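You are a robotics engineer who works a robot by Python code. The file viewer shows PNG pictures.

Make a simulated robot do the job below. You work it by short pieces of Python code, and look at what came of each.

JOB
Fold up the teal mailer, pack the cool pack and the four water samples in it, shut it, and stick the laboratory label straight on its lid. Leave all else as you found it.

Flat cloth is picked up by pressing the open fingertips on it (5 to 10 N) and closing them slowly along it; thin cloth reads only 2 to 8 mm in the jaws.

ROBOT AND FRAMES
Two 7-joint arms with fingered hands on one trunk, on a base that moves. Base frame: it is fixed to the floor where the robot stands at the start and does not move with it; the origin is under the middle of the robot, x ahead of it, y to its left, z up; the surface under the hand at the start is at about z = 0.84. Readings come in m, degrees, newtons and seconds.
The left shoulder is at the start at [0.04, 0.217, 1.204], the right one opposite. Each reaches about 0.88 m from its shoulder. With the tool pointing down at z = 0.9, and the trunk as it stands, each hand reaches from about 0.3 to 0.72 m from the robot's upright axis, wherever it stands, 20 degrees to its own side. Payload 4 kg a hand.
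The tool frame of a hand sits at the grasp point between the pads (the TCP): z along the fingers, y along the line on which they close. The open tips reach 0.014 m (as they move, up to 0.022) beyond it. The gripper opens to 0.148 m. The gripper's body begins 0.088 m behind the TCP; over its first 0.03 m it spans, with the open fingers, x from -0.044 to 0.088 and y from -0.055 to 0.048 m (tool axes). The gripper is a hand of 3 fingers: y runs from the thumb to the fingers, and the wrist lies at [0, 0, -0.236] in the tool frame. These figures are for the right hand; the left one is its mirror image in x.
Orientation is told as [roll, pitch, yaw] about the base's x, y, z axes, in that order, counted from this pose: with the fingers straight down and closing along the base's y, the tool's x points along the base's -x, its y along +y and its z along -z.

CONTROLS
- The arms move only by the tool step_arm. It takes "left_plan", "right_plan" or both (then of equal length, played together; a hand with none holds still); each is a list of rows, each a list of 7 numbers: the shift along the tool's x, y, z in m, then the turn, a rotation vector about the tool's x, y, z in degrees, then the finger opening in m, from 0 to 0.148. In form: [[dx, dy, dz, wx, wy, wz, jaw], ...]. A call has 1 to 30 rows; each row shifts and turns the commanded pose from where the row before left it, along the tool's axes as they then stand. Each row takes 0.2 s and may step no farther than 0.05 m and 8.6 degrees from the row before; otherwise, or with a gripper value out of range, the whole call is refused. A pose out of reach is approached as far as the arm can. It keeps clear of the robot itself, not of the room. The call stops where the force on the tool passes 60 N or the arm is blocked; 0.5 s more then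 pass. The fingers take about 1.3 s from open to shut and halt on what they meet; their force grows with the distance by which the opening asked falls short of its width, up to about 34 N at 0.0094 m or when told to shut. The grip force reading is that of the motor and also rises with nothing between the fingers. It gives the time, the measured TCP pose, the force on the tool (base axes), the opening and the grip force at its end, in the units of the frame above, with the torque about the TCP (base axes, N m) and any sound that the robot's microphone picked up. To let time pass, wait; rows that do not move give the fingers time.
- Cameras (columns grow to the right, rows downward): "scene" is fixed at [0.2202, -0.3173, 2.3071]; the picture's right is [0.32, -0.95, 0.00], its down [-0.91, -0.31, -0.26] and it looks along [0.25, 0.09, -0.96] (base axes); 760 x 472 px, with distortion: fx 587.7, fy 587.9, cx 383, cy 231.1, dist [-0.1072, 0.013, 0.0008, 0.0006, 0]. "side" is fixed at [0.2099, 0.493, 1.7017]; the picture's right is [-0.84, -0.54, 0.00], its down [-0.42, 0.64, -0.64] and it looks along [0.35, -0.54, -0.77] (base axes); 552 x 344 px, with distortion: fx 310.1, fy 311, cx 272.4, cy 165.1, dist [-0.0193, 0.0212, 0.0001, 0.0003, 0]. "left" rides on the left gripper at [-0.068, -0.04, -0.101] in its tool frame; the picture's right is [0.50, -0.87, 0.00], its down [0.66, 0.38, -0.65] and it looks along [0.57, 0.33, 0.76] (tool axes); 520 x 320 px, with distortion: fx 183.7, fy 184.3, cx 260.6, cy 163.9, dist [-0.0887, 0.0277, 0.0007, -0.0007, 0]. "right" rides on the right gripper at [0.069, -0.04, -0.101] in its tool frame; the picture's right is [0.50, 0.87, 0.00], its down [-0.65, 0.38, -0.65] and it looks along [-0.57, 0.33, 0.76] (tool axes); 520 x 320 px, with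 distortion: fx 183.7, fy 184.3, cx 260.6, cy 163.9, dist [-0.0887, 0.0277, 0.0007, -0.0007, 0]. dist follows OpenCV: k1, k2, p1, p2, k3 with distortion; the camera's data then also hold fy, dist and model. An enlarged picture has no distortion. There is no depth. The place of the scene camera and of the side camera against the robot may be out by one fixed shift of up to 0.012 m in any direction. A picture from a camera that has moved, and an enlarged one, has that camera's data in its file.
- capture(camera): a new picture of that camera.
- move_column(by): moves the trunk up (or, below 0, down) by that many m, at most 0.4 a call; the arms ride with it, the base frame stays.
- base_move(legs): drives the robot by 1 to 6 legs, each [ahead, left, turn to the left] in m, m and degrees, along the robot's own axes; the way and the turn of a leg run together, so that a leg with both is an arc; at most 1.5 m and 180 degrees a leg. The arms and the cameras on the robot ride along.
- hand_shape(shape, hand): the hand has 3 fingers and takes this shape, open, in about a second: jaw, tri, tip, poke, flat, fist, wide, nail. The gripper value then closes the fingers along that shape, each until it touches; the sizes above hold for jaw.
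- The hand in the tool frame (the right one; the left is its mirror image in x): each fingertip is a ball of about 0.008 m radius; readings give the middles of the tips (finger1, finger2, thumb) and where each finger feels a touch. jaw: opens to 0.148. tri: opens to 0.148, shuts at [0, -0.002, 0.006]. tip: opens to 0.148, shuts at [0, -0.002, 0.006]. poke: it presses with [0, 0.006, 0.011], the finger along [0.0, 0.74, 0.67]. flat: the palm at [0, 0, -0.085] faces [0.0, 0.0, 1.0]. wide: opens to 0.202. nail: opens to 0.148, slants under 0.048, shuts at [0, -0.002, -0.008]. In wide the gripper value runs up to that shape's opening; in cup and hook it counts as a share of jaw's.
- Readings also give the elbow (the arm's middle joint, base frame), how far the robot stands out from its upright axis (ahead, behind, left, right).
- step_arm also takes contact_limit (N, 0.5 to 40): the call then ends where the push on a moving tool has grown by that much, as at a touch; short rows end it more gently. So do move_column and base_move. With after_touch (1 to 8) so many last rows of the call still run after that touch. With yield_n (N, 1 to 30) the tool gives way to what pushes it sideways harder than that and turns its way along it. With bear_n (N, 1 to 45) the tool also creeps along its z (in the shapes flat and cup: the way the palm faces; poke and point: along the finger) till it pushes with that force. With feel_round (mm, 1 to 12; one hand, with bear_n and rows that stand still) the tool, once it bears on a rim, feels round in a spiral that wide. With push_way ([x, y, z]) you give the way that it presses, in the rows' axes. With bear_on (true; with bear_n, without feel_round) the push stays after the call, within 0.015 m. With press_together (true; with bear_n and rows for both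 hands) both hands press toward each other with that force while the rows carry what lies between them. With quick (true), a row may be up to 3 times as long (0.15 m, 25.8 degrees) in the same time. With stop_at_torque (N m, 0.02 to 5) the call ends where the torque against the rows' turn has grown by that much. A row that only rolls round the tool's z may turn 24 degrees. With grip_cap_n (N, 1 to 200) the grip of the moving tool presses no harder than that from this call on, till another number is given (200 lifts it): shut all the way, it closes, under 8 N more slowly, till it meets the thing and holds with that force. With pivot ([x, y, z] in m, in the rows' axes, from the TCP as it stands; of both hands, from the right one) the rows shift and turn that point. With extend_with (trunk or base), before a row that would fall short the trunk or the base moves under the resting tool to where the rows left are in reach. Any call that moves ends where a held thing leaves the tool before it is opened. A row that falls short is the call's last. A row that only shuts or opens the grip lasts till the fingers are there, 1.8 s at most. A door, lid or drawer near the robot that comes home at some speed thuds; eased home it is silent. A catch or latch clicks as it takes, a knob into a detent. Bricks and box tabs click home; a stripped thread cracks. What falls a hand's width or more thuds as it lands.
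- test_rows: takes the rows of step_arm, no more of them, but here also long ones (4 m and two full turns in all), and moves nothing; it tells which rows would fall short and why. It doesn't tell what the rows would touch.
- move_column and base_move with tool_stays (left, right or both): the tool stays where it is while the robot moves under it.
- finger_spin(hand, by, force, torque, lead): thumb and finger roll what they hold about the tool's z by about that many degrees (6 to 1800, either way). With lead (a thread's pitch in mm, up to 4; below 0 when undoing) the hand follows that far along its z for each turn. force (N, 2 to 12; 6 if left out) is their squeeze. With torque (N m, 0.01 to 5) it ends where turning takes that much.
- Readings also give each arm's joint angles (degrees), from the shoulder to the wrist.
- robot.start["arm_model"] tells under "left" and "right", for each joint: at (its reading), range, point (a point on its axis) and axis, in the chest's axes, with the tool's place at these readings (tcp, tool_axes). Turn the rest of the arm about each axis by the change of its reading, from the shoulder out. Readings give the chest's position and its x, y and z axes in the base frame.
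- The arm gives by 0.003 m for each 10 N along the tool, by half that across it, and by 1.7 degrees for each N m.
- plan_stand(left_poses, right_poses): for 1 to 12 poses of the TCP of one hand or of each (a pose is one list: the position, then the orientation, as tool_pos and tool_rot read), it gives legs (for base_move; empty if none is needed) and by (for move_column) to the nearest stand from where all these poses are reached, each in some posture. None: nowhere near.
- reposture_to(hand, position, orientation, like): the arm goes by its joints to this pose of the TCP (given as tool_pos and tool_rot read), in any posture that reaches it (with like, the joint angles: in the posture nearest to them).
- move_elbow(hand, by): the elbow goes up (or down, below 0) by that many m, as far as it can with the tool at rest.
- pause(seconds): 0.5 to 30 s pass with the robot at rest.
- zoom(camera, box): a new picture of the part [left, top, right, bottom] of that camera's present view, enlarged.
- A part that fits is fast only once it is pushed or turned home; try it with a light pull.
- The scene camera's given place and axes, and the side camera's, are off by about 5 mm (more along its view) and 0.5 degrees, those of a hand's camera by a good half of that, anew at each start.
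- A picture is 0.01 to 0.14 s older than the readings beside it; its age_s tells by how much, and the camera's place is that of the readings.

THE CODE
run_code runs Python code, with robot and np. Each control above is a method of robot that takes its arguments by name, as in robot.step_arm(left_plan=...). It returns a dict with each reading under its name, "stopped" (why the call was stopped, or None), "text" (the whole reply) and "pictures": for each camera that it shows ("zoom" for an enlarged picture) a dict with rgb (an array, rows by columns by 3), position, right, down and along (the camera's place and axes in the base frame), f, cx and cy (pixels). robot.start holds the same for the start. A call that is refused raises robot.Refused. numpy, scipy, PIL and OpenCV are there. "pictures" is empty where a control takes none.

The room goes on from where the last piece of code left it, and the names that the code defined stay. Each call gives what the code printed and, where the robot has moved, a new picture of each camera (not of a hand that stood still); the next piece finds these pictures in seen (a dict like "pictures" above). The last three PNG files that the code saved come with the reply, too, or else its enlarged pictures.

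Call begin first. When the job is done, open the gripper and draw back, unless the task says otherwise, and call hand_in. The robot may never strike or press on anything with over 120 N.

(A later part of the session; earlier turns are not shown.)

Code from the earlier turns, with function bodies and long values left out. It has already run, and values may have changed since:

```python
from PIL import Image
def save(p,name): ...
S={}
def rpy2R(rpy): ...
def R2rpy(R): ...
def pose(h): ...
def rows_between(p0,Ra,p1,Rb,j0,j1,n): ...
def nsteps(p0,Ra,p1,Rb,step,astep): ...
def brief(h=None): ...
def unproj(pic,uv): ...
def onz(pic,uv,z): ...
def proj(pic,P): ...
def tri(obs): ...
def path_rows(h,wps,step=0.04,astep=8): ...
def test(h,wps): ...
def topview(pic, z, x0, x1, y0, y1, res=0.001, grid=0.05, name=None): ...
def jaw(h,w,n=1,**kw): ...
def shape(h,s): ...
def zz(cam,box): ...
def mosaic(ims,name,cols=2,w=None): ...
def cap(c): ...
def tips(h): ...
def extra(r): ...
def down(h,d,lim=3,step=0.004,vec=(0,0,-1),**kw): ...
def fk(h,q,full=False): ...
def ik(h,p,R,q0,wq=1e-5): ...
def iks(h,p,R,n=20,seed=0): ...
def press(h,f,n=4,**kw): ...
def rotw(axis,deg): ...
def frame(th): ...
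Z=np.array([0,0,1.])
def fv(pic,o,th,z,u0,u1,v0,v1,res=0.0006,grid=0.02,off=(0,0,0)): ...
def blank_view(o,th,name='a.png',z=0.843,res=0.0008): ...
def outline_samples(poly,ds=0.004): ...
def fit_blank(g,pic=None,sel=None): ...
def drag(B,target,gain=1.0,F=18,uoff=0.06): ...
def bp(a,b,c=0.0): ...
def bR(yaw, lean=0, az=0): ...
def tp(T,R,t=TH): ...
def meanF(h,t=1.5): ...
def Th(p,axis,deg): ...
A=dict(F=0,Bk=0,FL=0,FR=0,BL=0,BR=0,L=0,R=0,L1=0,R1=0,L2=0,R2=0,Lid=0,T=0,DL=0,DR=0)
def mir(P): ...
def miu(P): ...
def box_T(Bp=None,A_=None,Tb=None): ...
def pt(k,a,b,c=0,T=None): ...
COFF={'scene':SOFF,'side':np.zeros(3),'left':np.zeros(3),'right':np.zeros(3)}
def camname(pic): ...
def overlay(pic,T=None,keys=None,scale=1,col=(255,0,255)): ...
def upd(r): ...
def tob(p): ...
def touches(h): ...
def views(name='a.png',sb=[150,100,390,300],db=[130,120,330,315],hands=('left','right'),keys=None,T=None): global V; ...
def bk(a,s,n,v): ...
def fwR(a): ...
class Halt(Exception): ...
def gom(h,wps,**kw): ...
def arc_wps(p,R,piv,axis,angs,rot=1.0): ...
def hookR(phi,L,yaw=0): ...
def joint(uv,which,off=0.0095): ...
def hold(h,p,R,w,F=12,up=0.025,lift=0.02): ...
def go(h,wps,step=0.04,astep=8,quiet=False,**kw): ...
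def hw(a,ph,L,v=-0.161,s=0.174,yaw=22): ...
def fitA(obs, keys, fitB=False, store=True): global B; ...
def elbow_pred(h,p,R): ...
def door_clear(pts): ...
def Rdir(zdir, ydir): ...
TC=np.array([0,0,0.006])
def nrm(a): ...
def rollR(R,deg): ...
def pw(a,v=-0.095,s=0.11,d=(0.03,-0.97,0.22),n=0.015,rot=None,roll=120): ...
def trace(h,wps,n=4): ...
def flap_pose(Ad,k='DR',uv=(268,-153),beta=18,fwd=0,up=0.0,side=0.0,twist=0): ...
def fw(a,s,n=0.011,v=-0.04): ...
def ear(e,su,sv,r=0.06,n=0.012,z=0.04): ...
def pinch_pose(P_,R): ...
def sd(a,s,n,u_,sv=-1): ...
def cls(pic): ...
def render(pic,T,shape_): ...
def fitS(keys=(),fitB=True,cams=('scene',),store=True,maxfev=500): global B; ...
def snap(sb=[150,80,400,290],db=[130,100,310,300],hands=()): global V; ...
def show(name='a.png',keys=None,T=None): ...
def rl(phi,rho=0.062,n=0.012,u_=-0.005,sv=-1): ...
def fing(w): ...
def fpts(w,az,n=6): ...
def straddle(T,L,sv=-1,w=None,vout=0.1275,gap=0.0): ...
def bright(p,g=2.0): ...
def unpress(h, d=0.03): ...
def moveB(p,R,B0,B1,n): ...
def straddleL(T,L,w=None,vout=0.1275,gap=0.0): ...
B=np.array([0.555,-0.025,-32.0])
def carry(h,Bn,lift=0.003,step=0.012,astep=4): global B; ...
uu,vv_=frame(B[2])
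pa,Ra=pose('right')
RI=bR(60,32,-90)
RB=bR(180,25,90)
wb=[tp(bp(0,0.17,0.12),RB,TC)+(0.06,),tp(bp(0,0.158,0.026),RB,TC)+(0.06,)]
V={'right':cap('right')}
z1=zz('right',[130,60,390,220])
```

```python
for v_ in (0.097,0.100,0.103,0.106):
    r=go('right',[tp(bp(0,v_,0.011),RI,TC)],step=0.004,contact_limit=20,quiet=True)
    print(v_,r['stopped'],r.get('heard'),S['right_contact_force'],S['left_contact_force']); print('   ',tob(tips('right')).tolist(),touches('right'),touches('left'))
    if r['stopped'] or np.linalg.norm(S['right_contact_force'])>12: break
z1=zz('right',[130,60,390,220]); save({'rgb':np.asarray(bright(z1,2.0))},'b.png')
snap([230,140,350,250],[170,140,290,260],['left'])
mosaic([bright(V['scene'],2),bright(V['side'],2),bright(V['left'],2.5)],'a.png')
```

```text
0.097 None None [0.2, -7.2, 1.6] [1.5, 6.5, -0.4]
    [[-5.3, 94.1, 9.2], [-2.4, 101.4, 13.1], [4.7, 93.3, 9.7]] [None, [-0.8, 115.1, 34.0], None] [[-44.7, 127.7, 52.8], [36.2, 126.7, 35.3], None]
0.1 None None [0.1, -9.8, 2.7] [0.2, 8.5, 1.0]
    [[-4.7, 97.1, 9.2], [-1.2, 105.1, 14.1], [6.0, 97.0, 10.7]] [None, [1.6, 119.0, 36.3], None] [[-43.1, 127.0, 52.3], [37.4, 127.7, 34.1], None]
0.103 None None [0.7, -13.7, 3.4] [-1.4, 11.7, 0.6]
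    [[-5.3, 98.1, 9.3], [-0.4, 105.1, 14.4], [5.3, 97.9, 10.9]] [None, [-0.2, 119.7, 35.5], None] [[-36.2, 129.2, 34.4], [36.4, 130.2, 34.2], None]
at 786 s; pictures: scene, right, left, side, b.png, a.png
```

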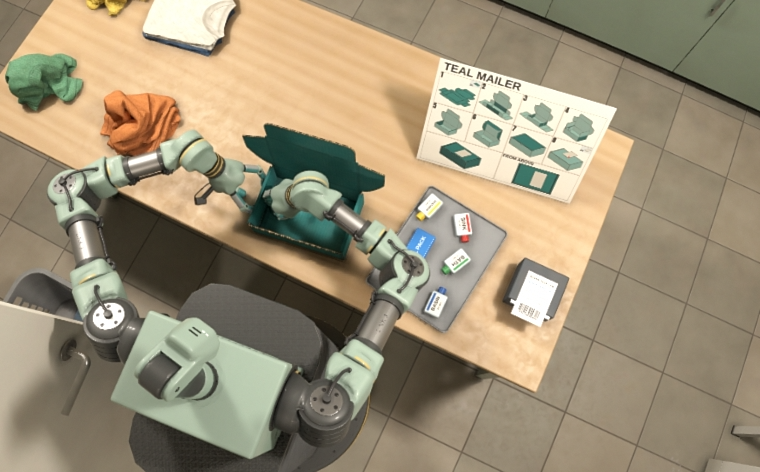

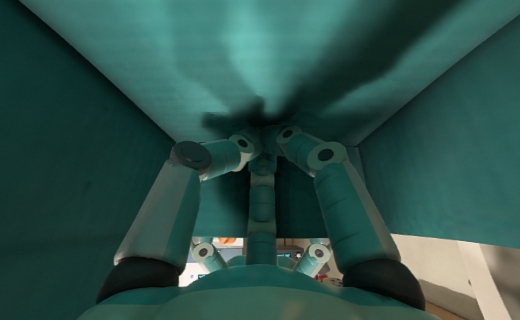

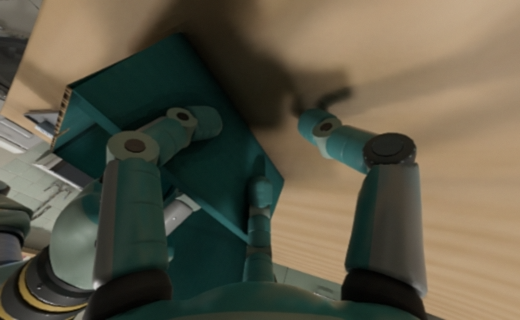

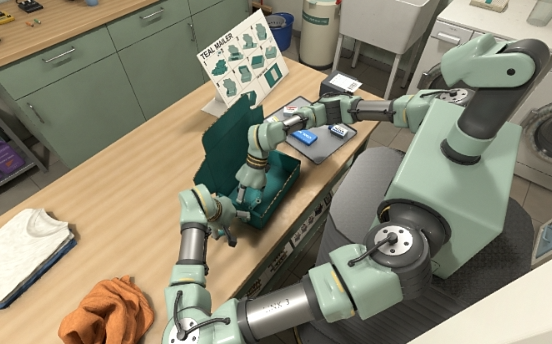

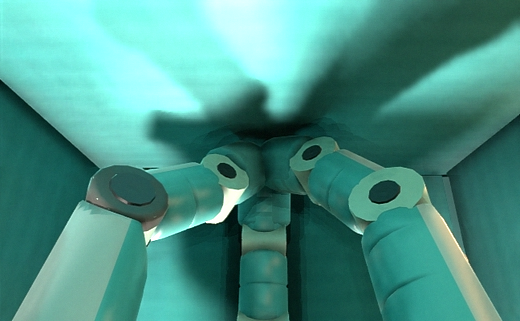

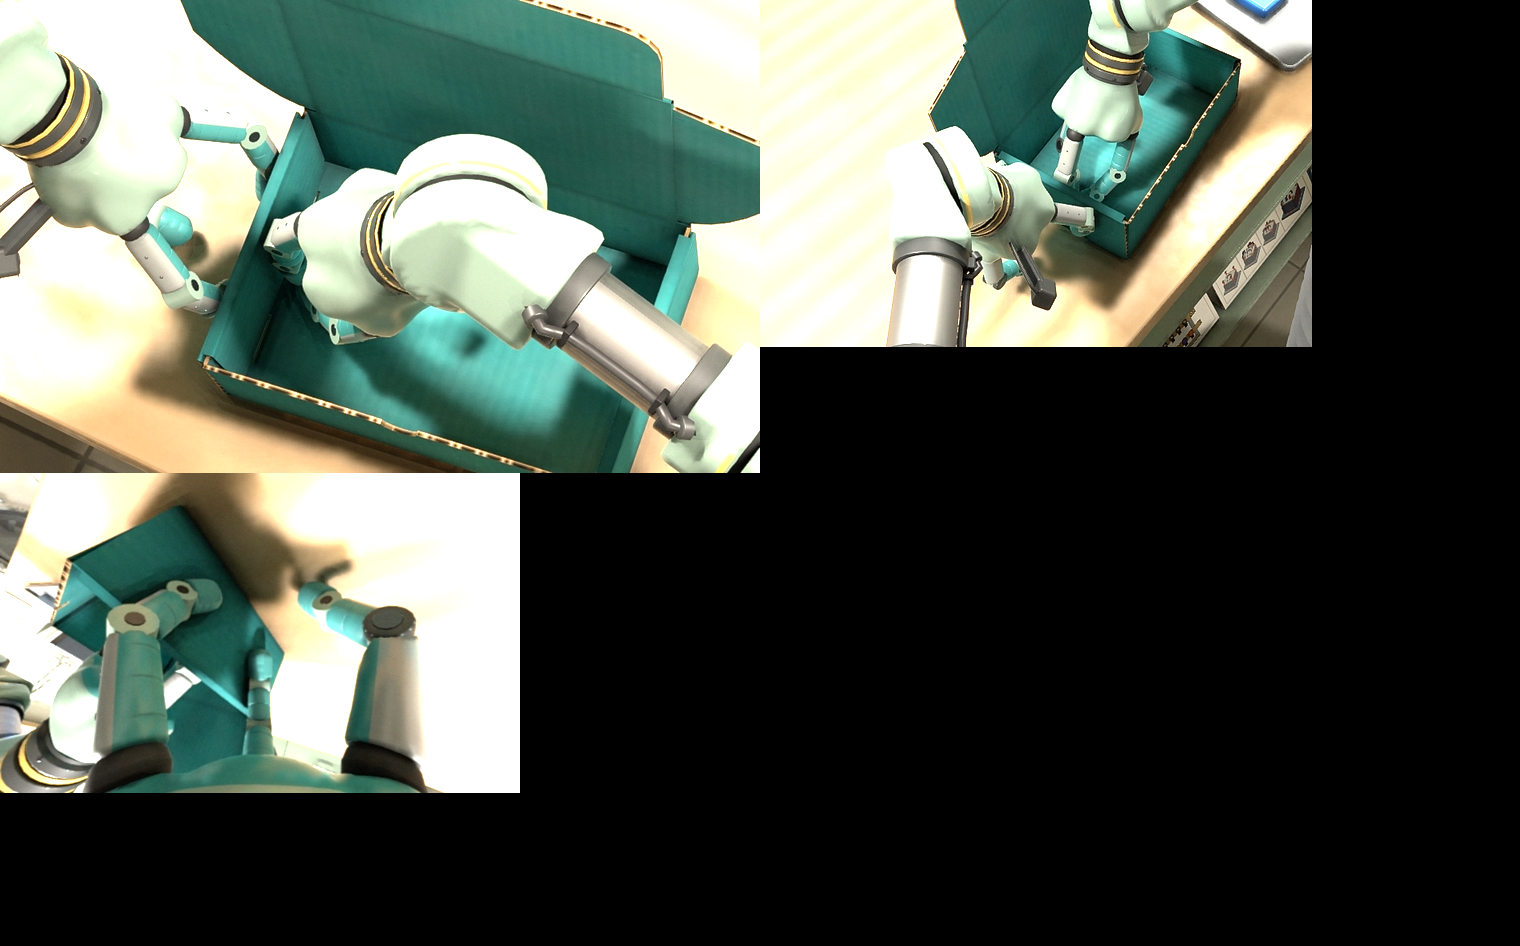

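```python
pa,Ra=pose('right')
r=press('right',28,n=6,bear_on=True,push_way=[float(x) for x in Ra.T@(-Z)])
print(tob(tips('right')).tolist(),touches('right'),touches('left'))
pl,Rl=pose('left'); uu,vv_=frame(B[2])
gom('left',[(pl+vv_*0.02,Rl)],step=0.005); brief('right'); print(touches('right'))
RT=bR(180,12,90)
gom('left',[tp(bp(0,0.175,0.115),RT,TC)+(0.06,)]); jaw('left',0,2)
snap([190,90,430,300],[140,100,320,290],['left'])
A.update(L=90,L1=90,L2=90); fitS(['Lid']); print(touches('right')); show()
```

```text
R p [0.5735, 0.1119, 0.8578] r [17.4, -28.7, 57.1] F [0.8, -15.2, 27.8] w 0.0 g 34.0
left_touch: [[-0.0366, 0.025, 0.0107], [0.0355, 0.0252, 0.0097], -] | right_touch: [-, [-0.0239, 0.0154, -0.0041], -] | right joints allow a turn about the tool's z of: [230.0, -110.0]
[[-3.5, 99.5, 7.9], [1.1, 107.5, 12.7], [5.9, 100.0, 8.9]] [None, [0.1, 120.0, 33.7], None] [[-37.3, 130.6, 34.4], [34.8, 131.3, 35.5], None]
L p [0.569, 0.1846, 0.8766] r [25.1, 0.2, -178.1] F [-0.4, 1.8, 0.3] w 0.0596 g 0.0
R p [0.5736, 0.1121, 0.8577] r [17.4, -28.7, 57.1] F [1.6, -11.1, 27.8] w 0.0 g 34.4
[None, [1.4, 120.9, 33.0], None]
L p [0.5691, 0.1899, 0.963] r [11.9, -0.1, -178.0] F [0.6, -0.3, -0.2] w 0.0596 g 0.1
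B [0.5735 0.0191 1.302 ] {'Lid': -2.2}
[None, [0.8, 114.4, 33.1], None]
at 794 s; pictures: scene, left, side, a.png
```

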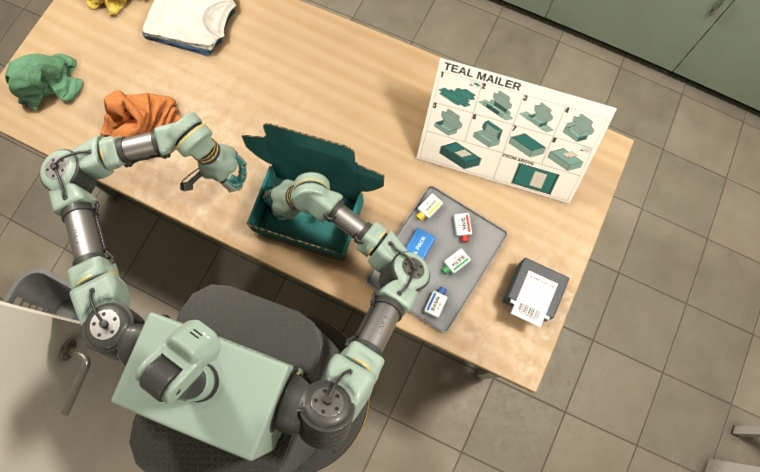

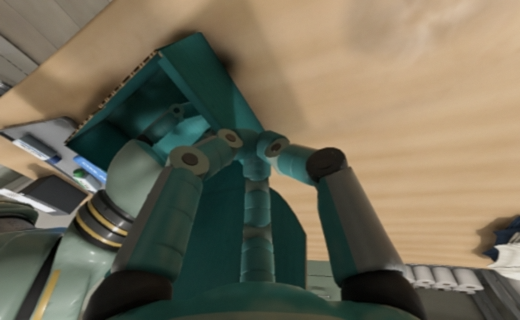

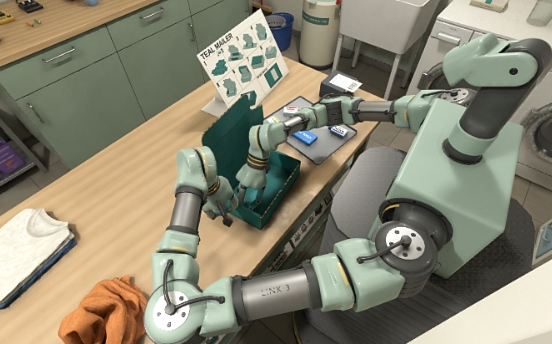

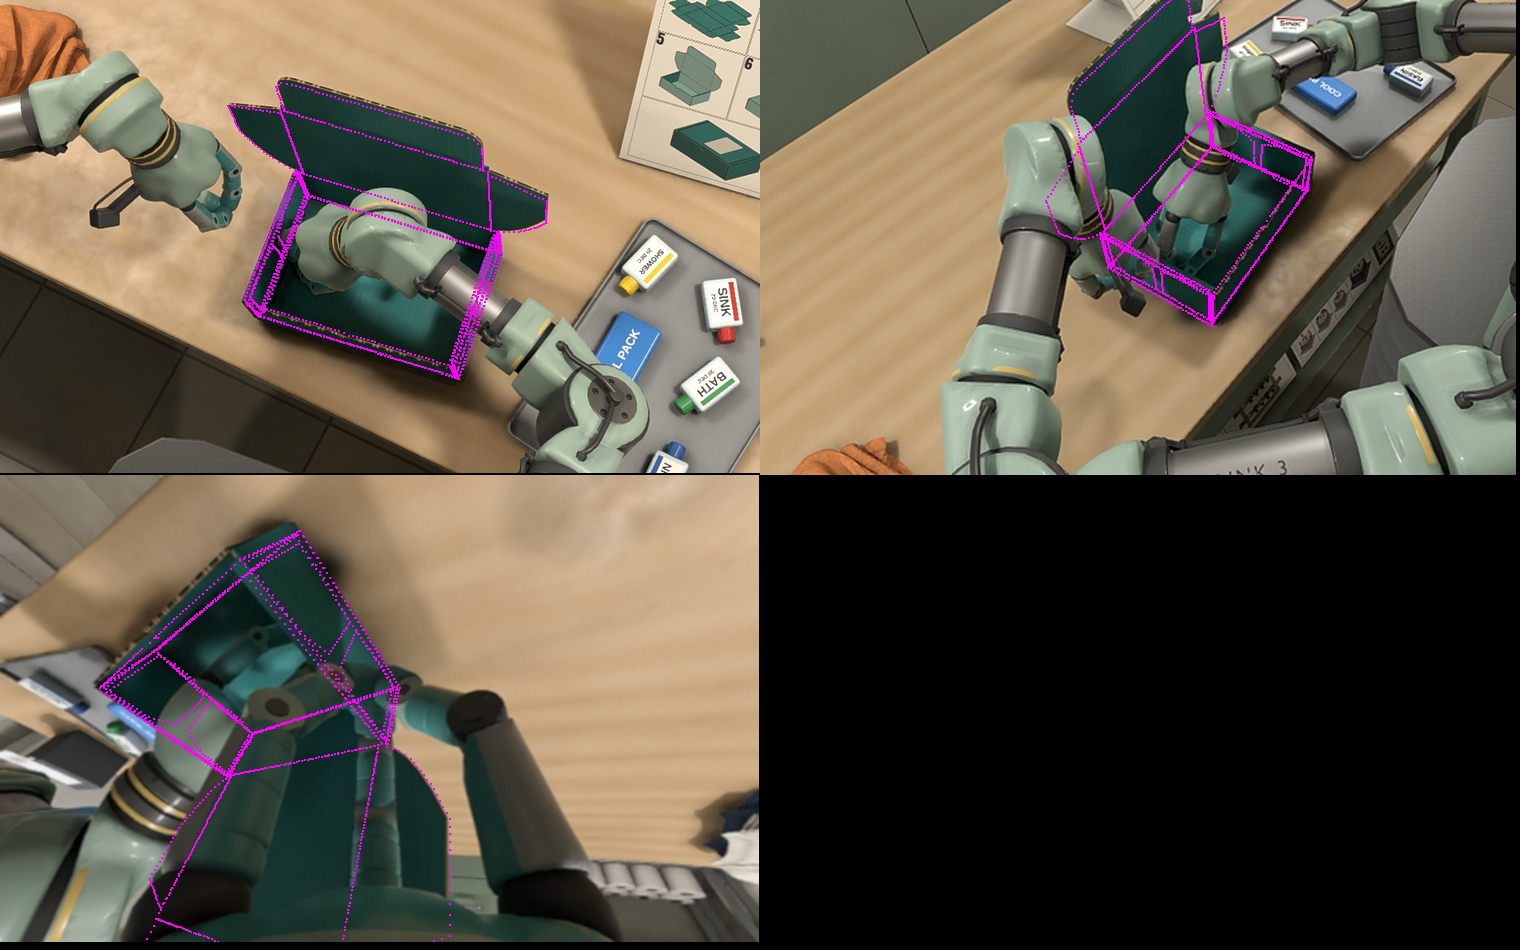

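```python
RT=bR(180,6,90)
gom('left',[tp(bp(0,0.1205,0.105),RT,TC)],step=0.02,contact_limit=6)
r=down('left',0.025,lim=4); print(touches('left'))
for f_ in (14,24):
    r=press('left',f_,n=5); print(touches('left'),tob(pose('left')[0]),r.get('heard'))
    if r.get('heard'): break
```

```text
L p [0.5714, 0.1403, 0.9538] r [6.0, 0.2, -179.0] F [0.3, -0.5, -0.3] w 0.0 g 34.1
STOPPED: stopped in row 7 (left hand): the force on the tool changed by as much as was asked; the commanded pose now lies on the row's line, as far along as the tool got
L p [0.5711, 0.1391, 0.9318] r [5.9, 0.2, -179.1] F [0.4, -0.3, 0.3] w 0.0 g 34.1
right_touch: [-, [-0.0237, 0.0148, -0.0046], -] | left joints allow a turn about the tool's z of: [310.0, -70.0] | stopped in row 7 (left hand): the force on the tool changed by as much as was asked; the commanded pose now lies on the row's line, as far along as the tool got
[]
L p [0.5714, 0.1381, 0.9313] r [6.1, 0.6, -179.0] F [1.0, 1.2, 13.2] w 0.0 g 34.3
right_touch: [-, [-0.0236, 0.0143, -0.0045], -] | left joints allow a turn about the tool's z of: [310.0, -70.0] | heard: click, click
[] [  0.6 119.   88.3] click, click
at 800 s; pictures: scene, left, side
```

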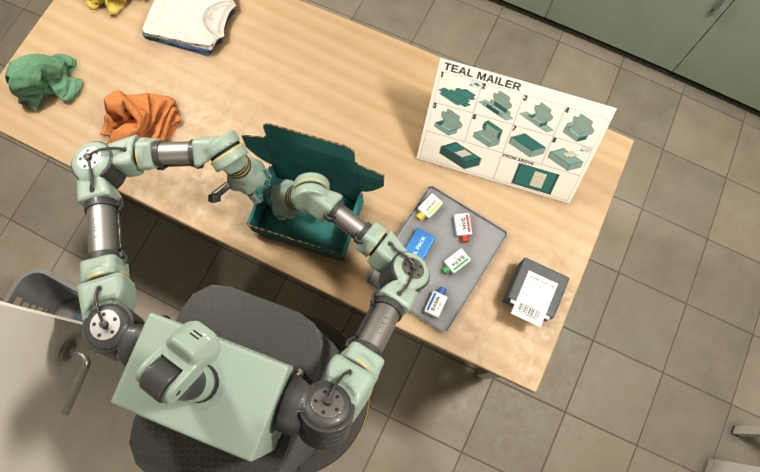

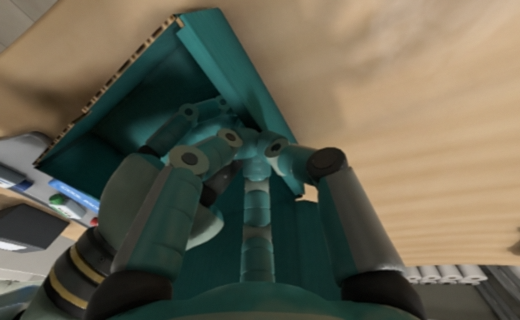

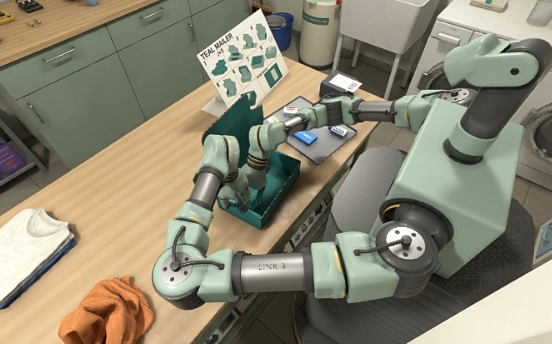

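```python
r=press('left',20,n=4)
pa,Ra=pose('right'); uu,vv_=frame(B[2])
d_=Ra.T@(Z*0.008-vv_*0.008)
upd(robot.step_arm(right_plan=[[*map(float,d_),0,0,0,0]]*2)); brief('right')
gom('right',[tp(bp(0,0.03,0.07),RI,TC)],step=0.02)
unpress('left',0.02)
gom('left',[tp(bp(-0.01,0.20,0.15),RT,TC)+(0.03,)])
z1=zz('right',[150,60,370,195]); save({'rgb':np.asarray(bright(z1,2.0))},'b.png')
snap([190,90,430,300],[140,100,320,290])
fitS(['Lid']); show()
```

```text
L p [0.5715, 0.1378, 0.9312] r [6.1, 0.7, -179.0] F [-0.7, 1.9, 19.3] w 0.0 g 33.3
right_touch: [-, [-0.024, 0.0151, -0.0043], -] | left joints allow a turn about the tool's z of: [310.0, -70.0]
R p [0.571, 0.1003, 0.8582] r [17.5, -27.5, 57.1] F [0.2, -0.2, -0.1] w 0.0 g 33.8
R p [0.5717, 0.0455, 0.9177] r [17.2, -27.2, 57.7] F [0.6, -1.1, 0.4] w 0.0 g 34.6
L p [0.5578, 0.2183, 0.9979] r [5.7, 0.2, -178.6] F [-0.9, 0.1, 0.3] w 0.0292 g 0.1
B [0.5735 0.019  1.2965] {'Lid': -2.2}
at 807 s; pictures: scene, right, left, side, b.png, a.png
```

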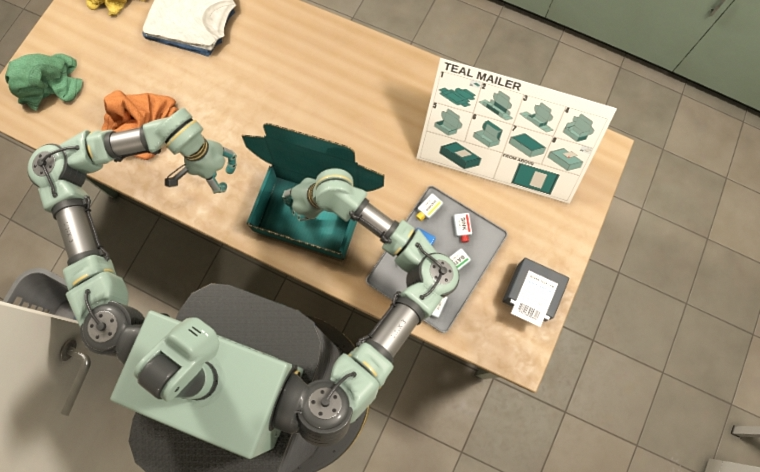

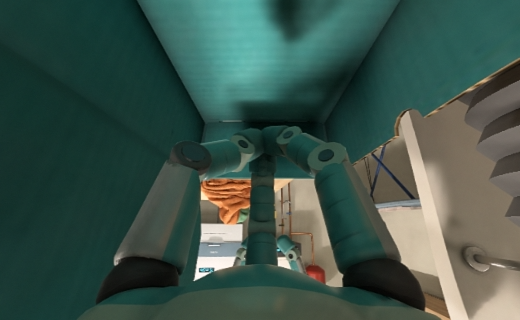

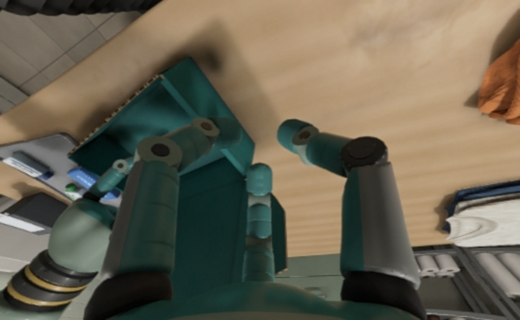

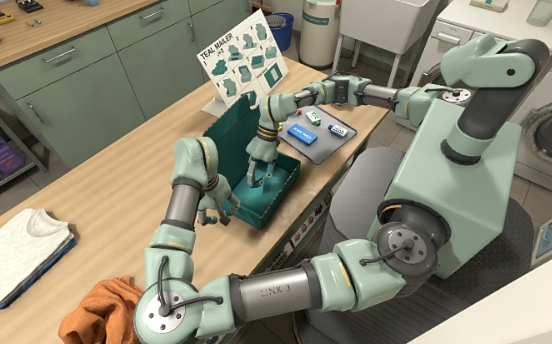

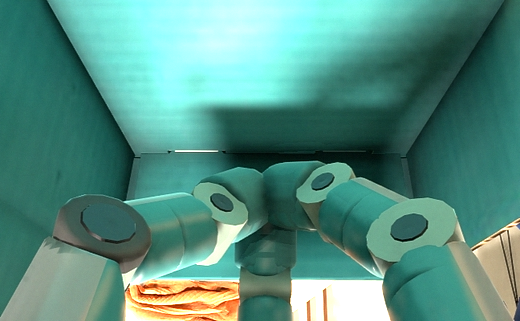

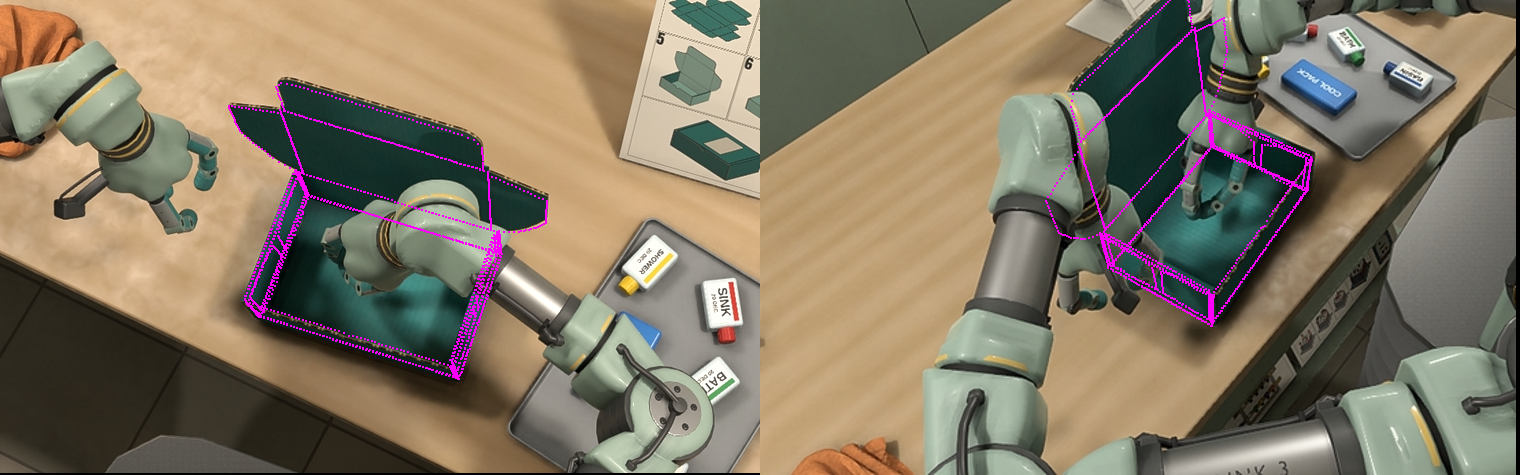

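```python
gom('right',[(bp(-0.01,0.0,0.16),bR(60,10,-90)),(np.array([0.42,-0.10,1.06]),[0,0,60])])
T1=zz('scene',[350,170,530,340]); T2=zz('side',[270,90,370,175]); C1=zz('scene',[405,45,625,210])
save(T1,'a.png'); save(T2,'b.png'); save(C1,'c.png')
```

```text
R p [0.4203, -0.101, 1.0569] r [0.0, -0.1, 59.8] F [-1.1, -0.2, -0.1] w 0.0 g 34.0
at 810 s; pictures: scene, right, side, a.png, b.png, c.png
```

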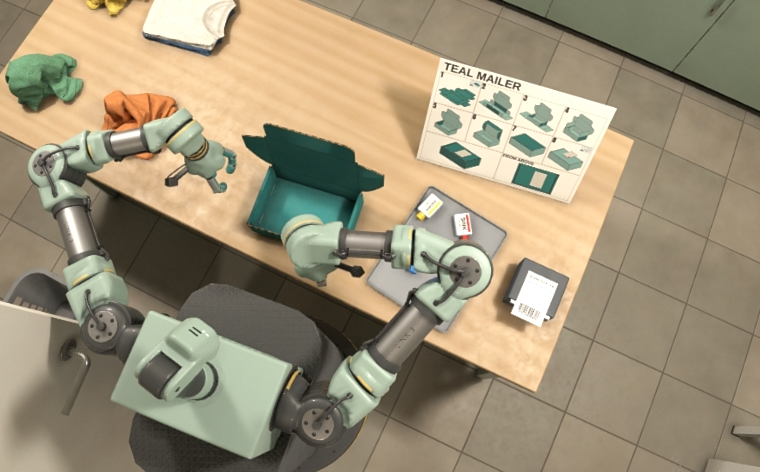

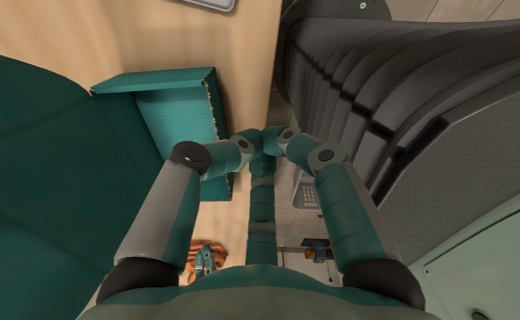

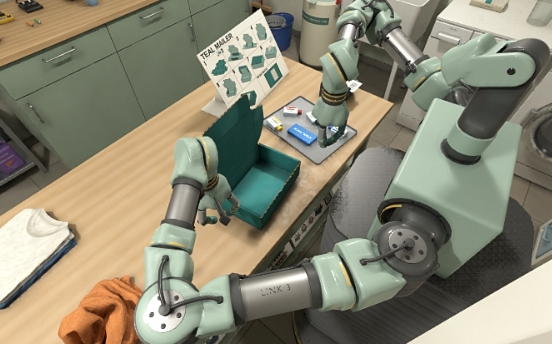

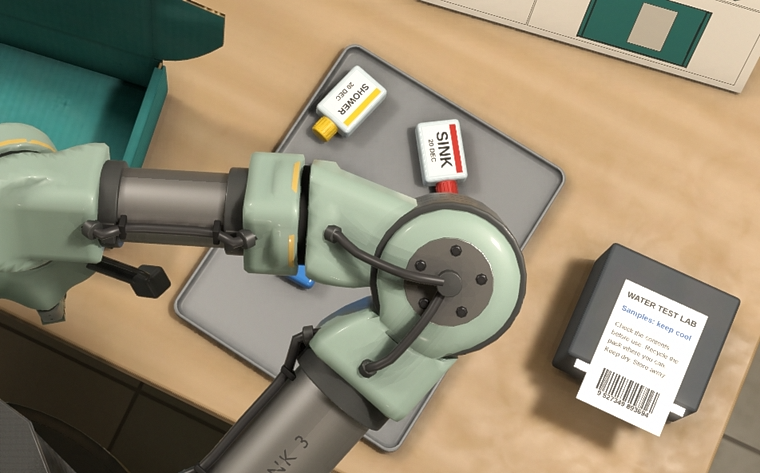

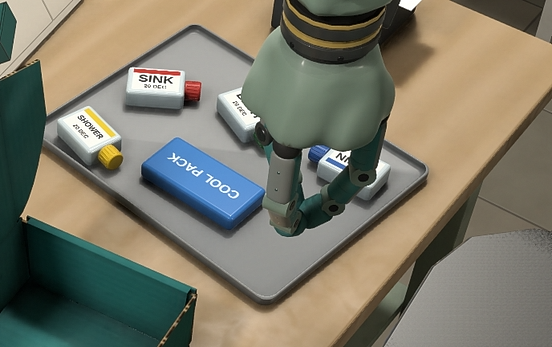

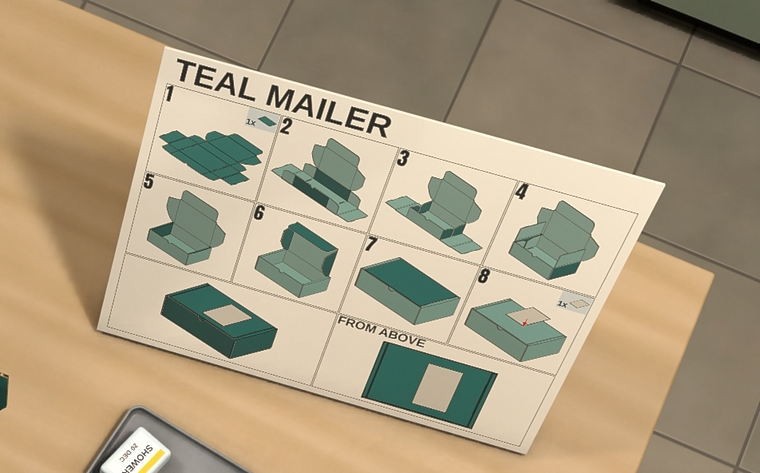

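```python
gom('right',[(np.array([0.36,-0.30,1.10]),[0,0,40]),(np.array([0.30,-0.52,1.10]),[0,0,20],0.08)])
T1=zz('scene',[360,180,520,335]); T2=zz('side',[255,85,370,170])
save(T1,'a.png'); save(T2,'b.png')
I=fv(T1,(0.6,-0.33),0,0.865,-0.2,0.18,-0.2,0.17,res=0.0004,grid=0.02,off=COFF['scene']); I.save('c.png')
```

```text
R p [0.3449, -0.3592, 1.101] r [0.1, -0.3, 35.1] F [-0.6, 0.8, 0.1] w 0.0251 g 0.1
!! right hand out of reach, approached as far as the arm can: row 8 (row 8: joint 1, 4, 5 at its end (1 is at the shoulder); short by 0.015 m and 1.0 degrees)
at 813 s; pictures: scene, right, side, a.png, b.png, c.png
```

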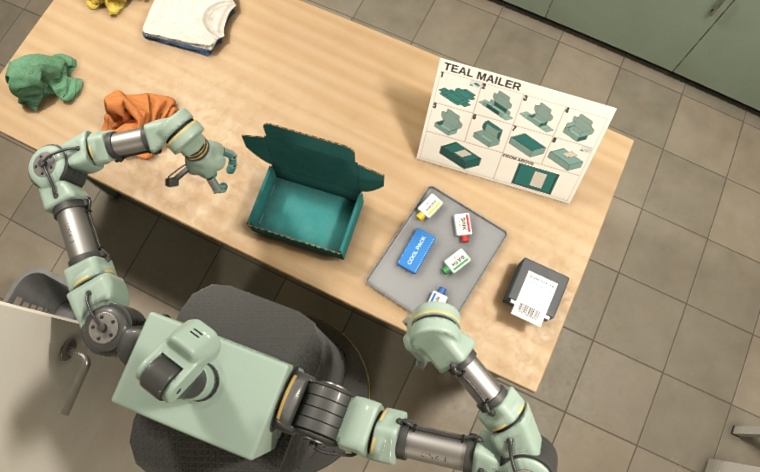

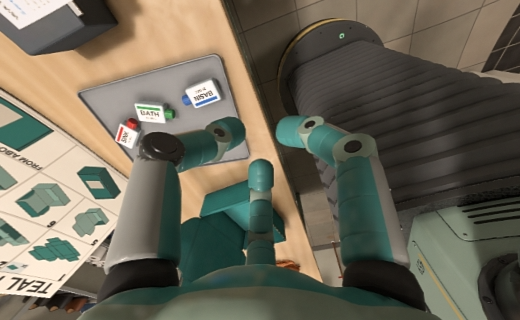

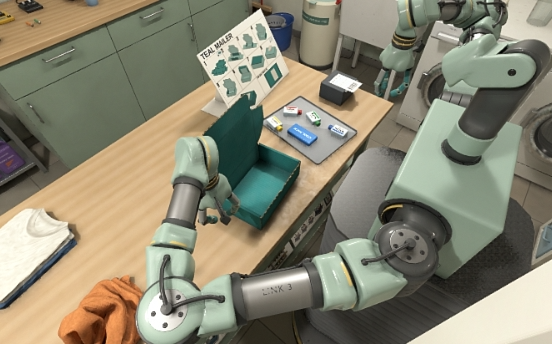

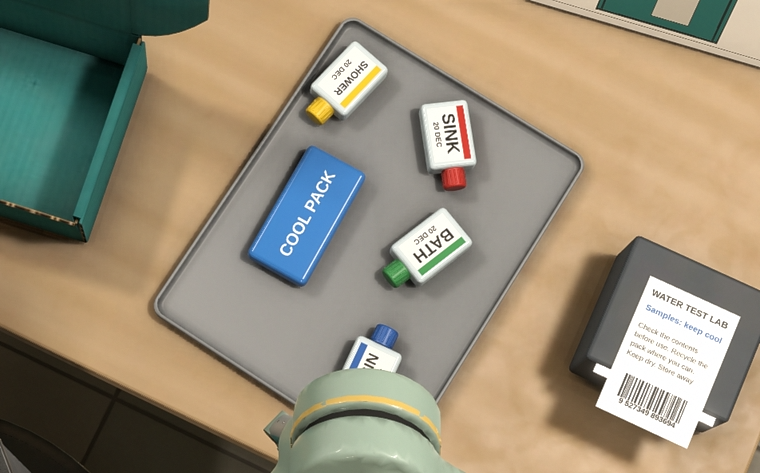

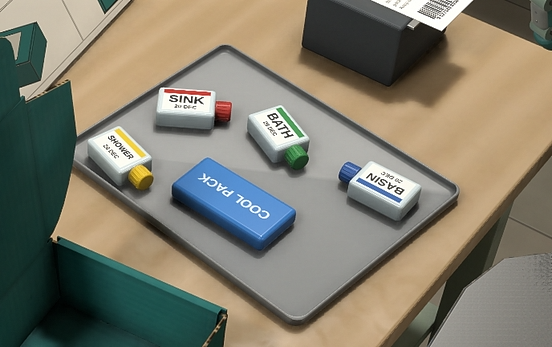

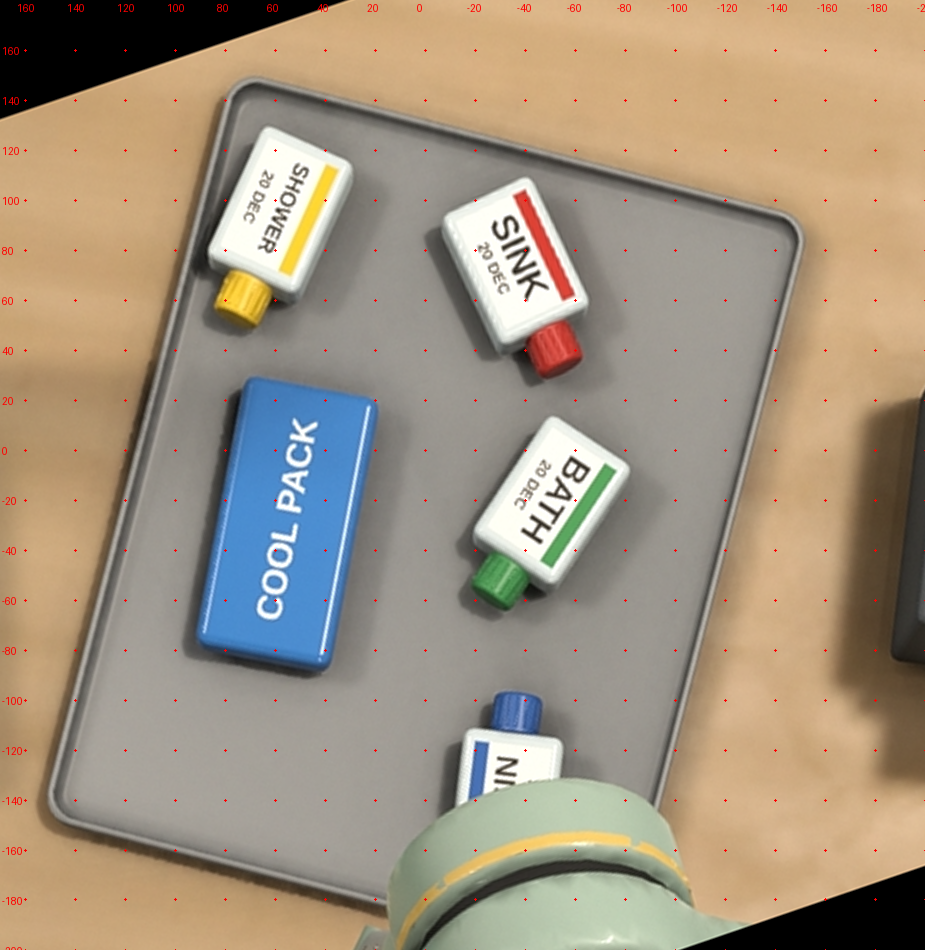

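```python
def cor(p,c):
    q=dict(p); q['position']=np.array(p['position'])+COFF[c]; return q
t1,t2=cor(T1,'scene'),cor(T2,'side')
obs={'cp_FL':((314,148),(173,186)),'cp_FR':((364,174),(208,159)),'cp_NR':((302,280),(294,208)),'cp_NL':((251,253),(262,238)),
'sink_r0':((461,105),(166,91)),'sink_r1':((468,158),(210,94)),'bath_g0':((465,240),(279,107)),'bath_g1':((422,272),(305,135)),
'sh_y0':((377,69),(118,129)),'sh_y1':((345,106),(144,154)),'basin_b':((364,345),(360,189)),
'tray_FL':((352,21),(72,170)),'tray_FR':((582,163),(224,46)),'tray_NL':((155,310),(295,321))}
for k,(a,b) in obs.items():
    P_,e=tri([(t1,a),(t2,b)]); print(k,P_.round(4),np.round(e,4))
print(S['right_elbow'],S['right_joint angles'])
```

```text
cp_FL [ 0.6304 -0.2623  0.865 ] [0.0027 0.0027]
cp_FR [ 0.6204 -0.3092  0.8688] [0.0017 0.0017]
cp_NR [ 0.5169 -0.2883  0.8756] [0.0021 0.0021]
cp_NL [ 0.5251 -0.2415  0.8724] [0.0017 0.0017]
sink_r0 [ 0.7033 -0.3682  0.8738] [0.0022 0.0022]
sink_r1 [ 0.6617 -0.3867  0.8751] [0.0034 0.0034]
bath_g0 [ 0.5932 -0.4045  0.8772] [0.0034 0.0034]
bath_g1 [ 0.5536 -0.3792  0.8795] [0.0015 0.0015]
sh_y0 [ 0.7107 -0.2915  0.8761] [0.003 0.003]
sh_y1 [ 0.6711 -0.2759  0.875 ] [0.0029 0.0029]
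basin_b [ 0.4818 -0.3531  0.8668] [0.0001 0.0001]
tray_FL [ 0.7531 -0.2591  0.8305] [0.0051 0.0051]
tray_FR [ 0.6952 -0.4795  0.8594] [0.0052 0.0052]
tray_NL [ 0.4575 -0.1812  0.8589] [0.0025 0.0025]
[0.182, -0.5823, 1.2722] [169.5, 79.1, -137.3, 142.1, 165.2, -123.8, -22.0]
at 813 s; pictures: none, as the robot has not moved
```

```python
import time
from scipy.optimize import minimize
def item_boxes(k):  # (cx,cy,hx,hy,top) in item frame, x along the long axis (cap at +x)
    return [(0,0,54,26.5,26)] if k==0 else [(0,0,29,19.5,27),(38,0,9,10,23)]
def outline(k):
    Q=[]
    for cx,cy,hx,hy,t in item_boxes(k):
        for a in np.linspace(-1,1,5 if hx>10 else 2):
            Q+=[(cx+a*hx,cy+hy),(cx+a*hx,cy-hy)]
        Q+=[(cx+hx,cy),(cx-hx,cy)]
    return np.array(Q)
OUT=[outline(0),outline(1)]
def handpts(k):
    r_=46 if k==0 else 35.6; off=11.5 if k==0 else 8.1
    w_=(r_+4-8)*2/1000
    Q=np.vstack([fpts(w_,az,4) for az in (30,150,270)])*1000
    Q[:,2]=-(Q[:,2]-6); Q[:,1]+=off
    return Q   # x along the item, y toward the two fingers, z up from the tips
HP=[handpts(0),handpts(1)]
def R2(t): c,s=np.cos(t),np.sin(t); return np.array([[c,-s],[s,c]])
def sdbox(Q,b):
    d=np.abs(Q[:,:2]-b[:2])-b[2:4]
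    if Q.shape[1]==3: d=np.c_[d,Q[:,2]-b[4]]
    return np.linalg.norm(np.maximum(d,0),axis=1)+np.minimum(d.max(1),0)
def clear(x,sides):
    x=x.reshape(5,5); out=[]
    for i in range(5):
        k=min(i,1); c=x[i,:2]; Rm=R2(x[i,2]/50)
        O=OUT[k]@Rm.T+c
        out+=[O[:,0]+78-6,78-O[:,0]+1,114-6-np.abs(O[:,1])]
        H=HP[k]*[1,sides[i],1]; a,b=np.radians(x[i,3]),np.radians(x[i,4])
        H=np.c_[H[:,0]+a*H[:,2],H[:,1]+b*H[:,2],H[:,2]-a*H[:,0]-b*H[:,1]+15]
        H[:,:2]=H[:,:2]@Rm.T+c
        dz=np.maximum(H[:,2]-76,0)
        for d in (H[:,0]+78,114-np.abs(H[:,1])): out.append(np.where(dz>0,np.hypot(np.maximum(d,0),dz),d)-9.5)
        out.append(78-H[:,0]-9.5)
        for j in range(i):
            Rj=R2(x[j,2]/50)
            for b_ in item_boxes(min(j,1)):
                b_=np.array(b_,float)
                out.append(sdbox(np.c_[(H[:,:2]-x[j,:2])@Rj,H[:,2]],b_)-9)
                out.append(sdbox((O-x[j,:2])@Rj,b_))
            Oj=OUT[min(j,1)]@Rj.T+x[j,:2]
            for b_ in item_boxes(k): out.append(sdbox((Oj-c)@Rm,np.array(b_,float)))
    return np.concatenate(out)
rng=np.random.default_rng(0); res=[]; t0=time.time()
bnd=[(-60,60),(-90,90),(None,None),(-5,5),(-9,9)]*5
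while time.time()-t0<50:
    x0=np.c_[rng.uniform(-30,30,5),rng.uniform(-70,70,5),rng.uniform(0,314,5),np.zeros(5),np.zeros(5)].ravel(); sides=rng.choice([-1,1],5)
    s=minimize(lambda x:(np.minimum(clear(x,sides)-3,0)**2).sum(),x0,method='L-BFGS-B',bounds=bnd,options=dict(maxiter=40))
    res.append((clear(s.x,sides).min(),s.x,sides))
res.sort(key=lambda r:-r[0]); print(len(res),[round(r[0],1) for r in res[:8]])
x=res[0][1].reshape(5,5).copy(); x[:,2]=np.degrees(x[:,2]/50)%360; print(x.round(1),res[0][2])
```

```text
8 [np.float64(-13.9), np.float64(-18.5), np.float64(-21.2), np.float64(-21.8), np.float64(-22.3), np.float64(-23.1), np.float64(-23.6), np.float64(-24.5)]
[[-28.3  49.9 270.5   5.    9. ]
 [  6.1 -52.5  82.9  -3.   -8.7]
 [ 39.9  48.5 210.1   1.3   9. ]
 [  5.1 -41.4 343.5  -3.7  -9. ]
 [  5.7 -54.7 272.3  -5.   -9. ]] [-1  1 -1 -1  1]
at 813 s; pictures: none, as the robot has not moved
```

```python
gom('right',[(np.array([0.45,-0.30,1.02]),[0,0,30],0.12),(np.array([0.56,-0.27,0.96]),[0,0,30],0.148)])
H1=zz('right',[130,30,390,190]); W1=cap('right')
gom('right',[(np.array([0.70,-0.24,0.96]),[0,0,30],0.148)])
H2=zz('right',[130,30,390,190]); W2=cap('right')
mosaic([Image.fromarray(np.asarray(p['rgb']).astype(np.uint8)).resize((780,480),Image.LANCZOS) for p in (W1,W2,H1,H2)],'a.png')
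```

```text
R p [0.5613, -0.2731, 0.9611] r [-0.3, 0.4, 29.9] F [0.6, 0.8, -0.3] w 0.148 g 0.1
R p [0.7004, -0.2402, 0.9594] r [0.1, 0.0, 30.0] F [1.4, 0.3, -0.4] w 0.148 g 0.0
at 817 s; pictures: scene, right, side, a.png
```

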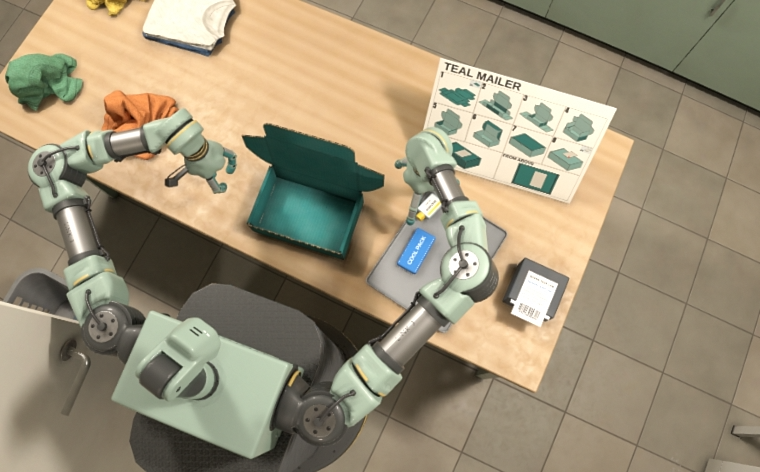

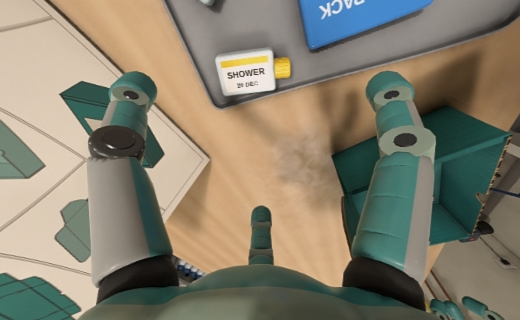

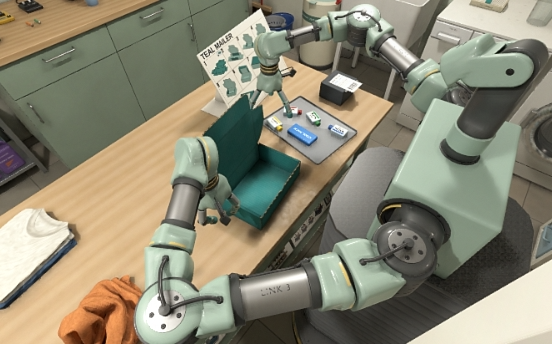

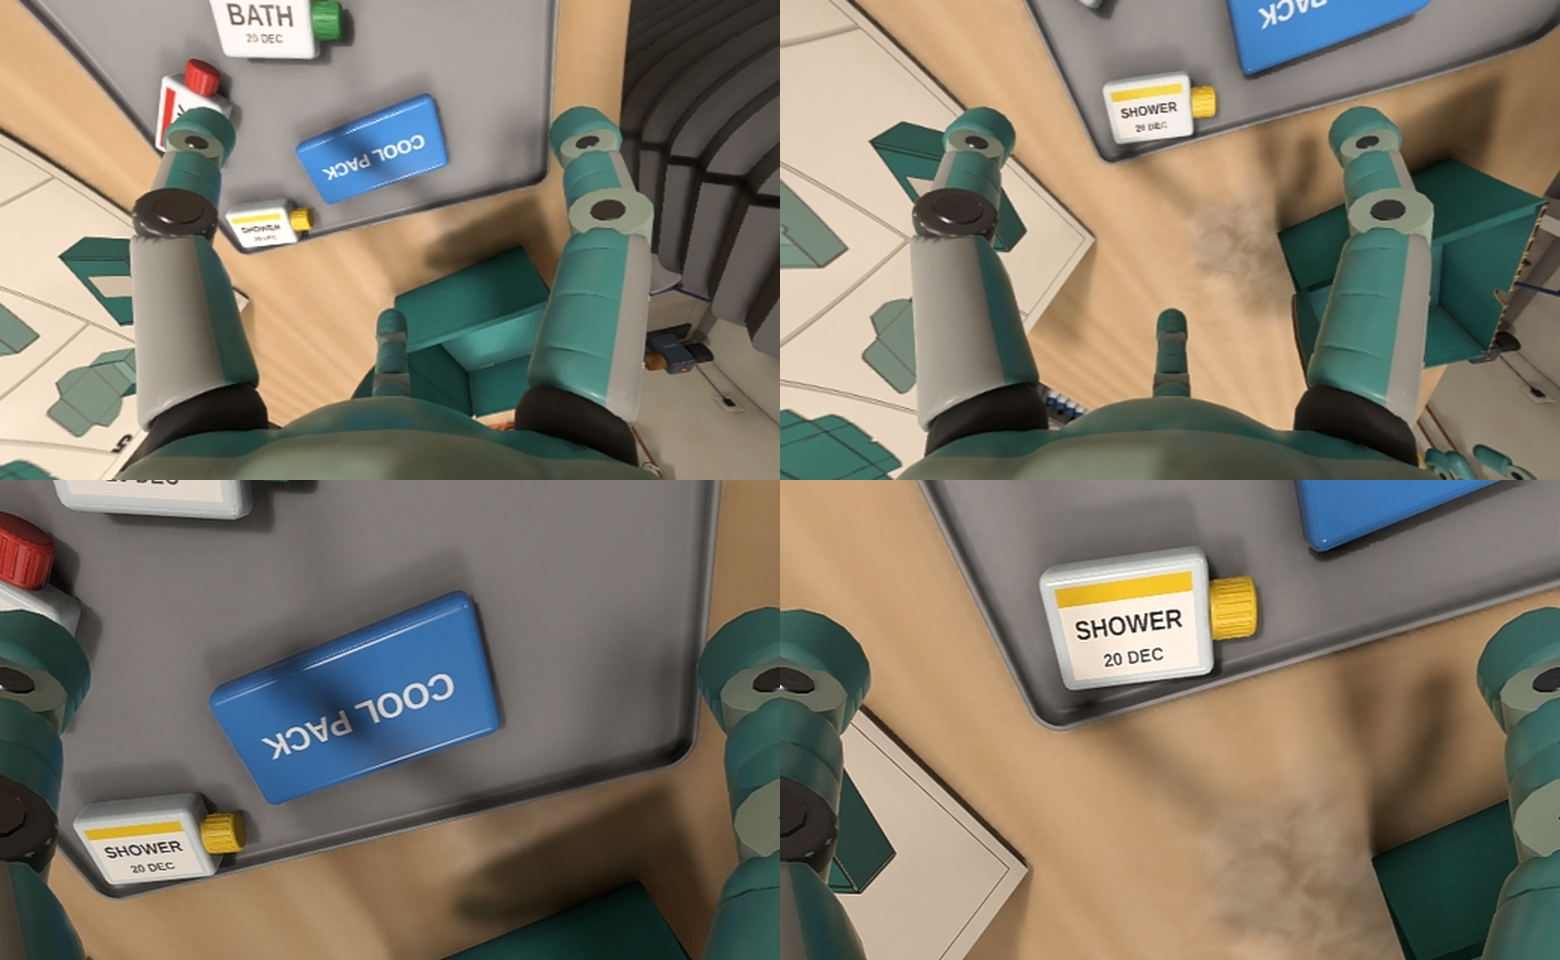

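```python
m1=lambda x,y:((x+.5)/1.5-.5,(y-480+.5)/1.5-.5); m2=lambda x,y:((x-780+.5)/1.5-.5,(y-480+.5)/1.5-.5)
for k,a,b,c in [('st0',(83,829),(1055,586),(381,72)),('st1',(181,815),(1191,571),(347,108)),('st2',(186,828),(1192,594),(340,102)),('st3',(88,840),(1058,608),(374,65)),('rim',(116,896),(1057,728),(347,20)),('cp',(272,801),(1322,548),(313,148))]:
    P_,e=tri([(H1,m1(*a)),(H2,m2(*b))]); print(k,P_.round(4),np.round(e,4),'scene',onz(t1,c,P_[2]).round(4))
I=fv(H2,(0.69,-0.27),0,0.87,-0.08,0.07,-0.06,0.06,res=0.0003,grid=0.01); I2=fv(T1,(0.69,-0.27),0,0.87,-0.08,0.07,-0.06,0.06,res=0.0003,grid=0.01,off=COFF['scene'])
mosaic([I,I2],'a.png')
```

```text
st0 [ 0.7138 -0.2967  0.8626] [0.0005 0.0005] scene [[ 0.7108 -0.2961  0.8626]]
st1 [ 0.6724 -0.2773  0.8574] [0.0001 0.0001] scene [[ 0.6725 -0.2784  0.8574]]
st2 [ 0.6754 -0.271   0.8578] [0. 0.] scene [[ 0.6755 -0.2711  0.8578]]
st3 [ 0.7172 -0.2911  0.8623] [0.0003 0.0003] scene [[ 0.715  -0.2886  0.8623]]
rim [ 0.7521 -0.2525  0.8455] [0. 0.] scene [[ 0.7524 -0.2538  0.8455]]
cp [ 0.6314 -0.2612  0.8562] [0.0004 0.0004] scene [[ 0.6298 -0.2619  0.8562]]
at 817 s; pictures: a.png
```

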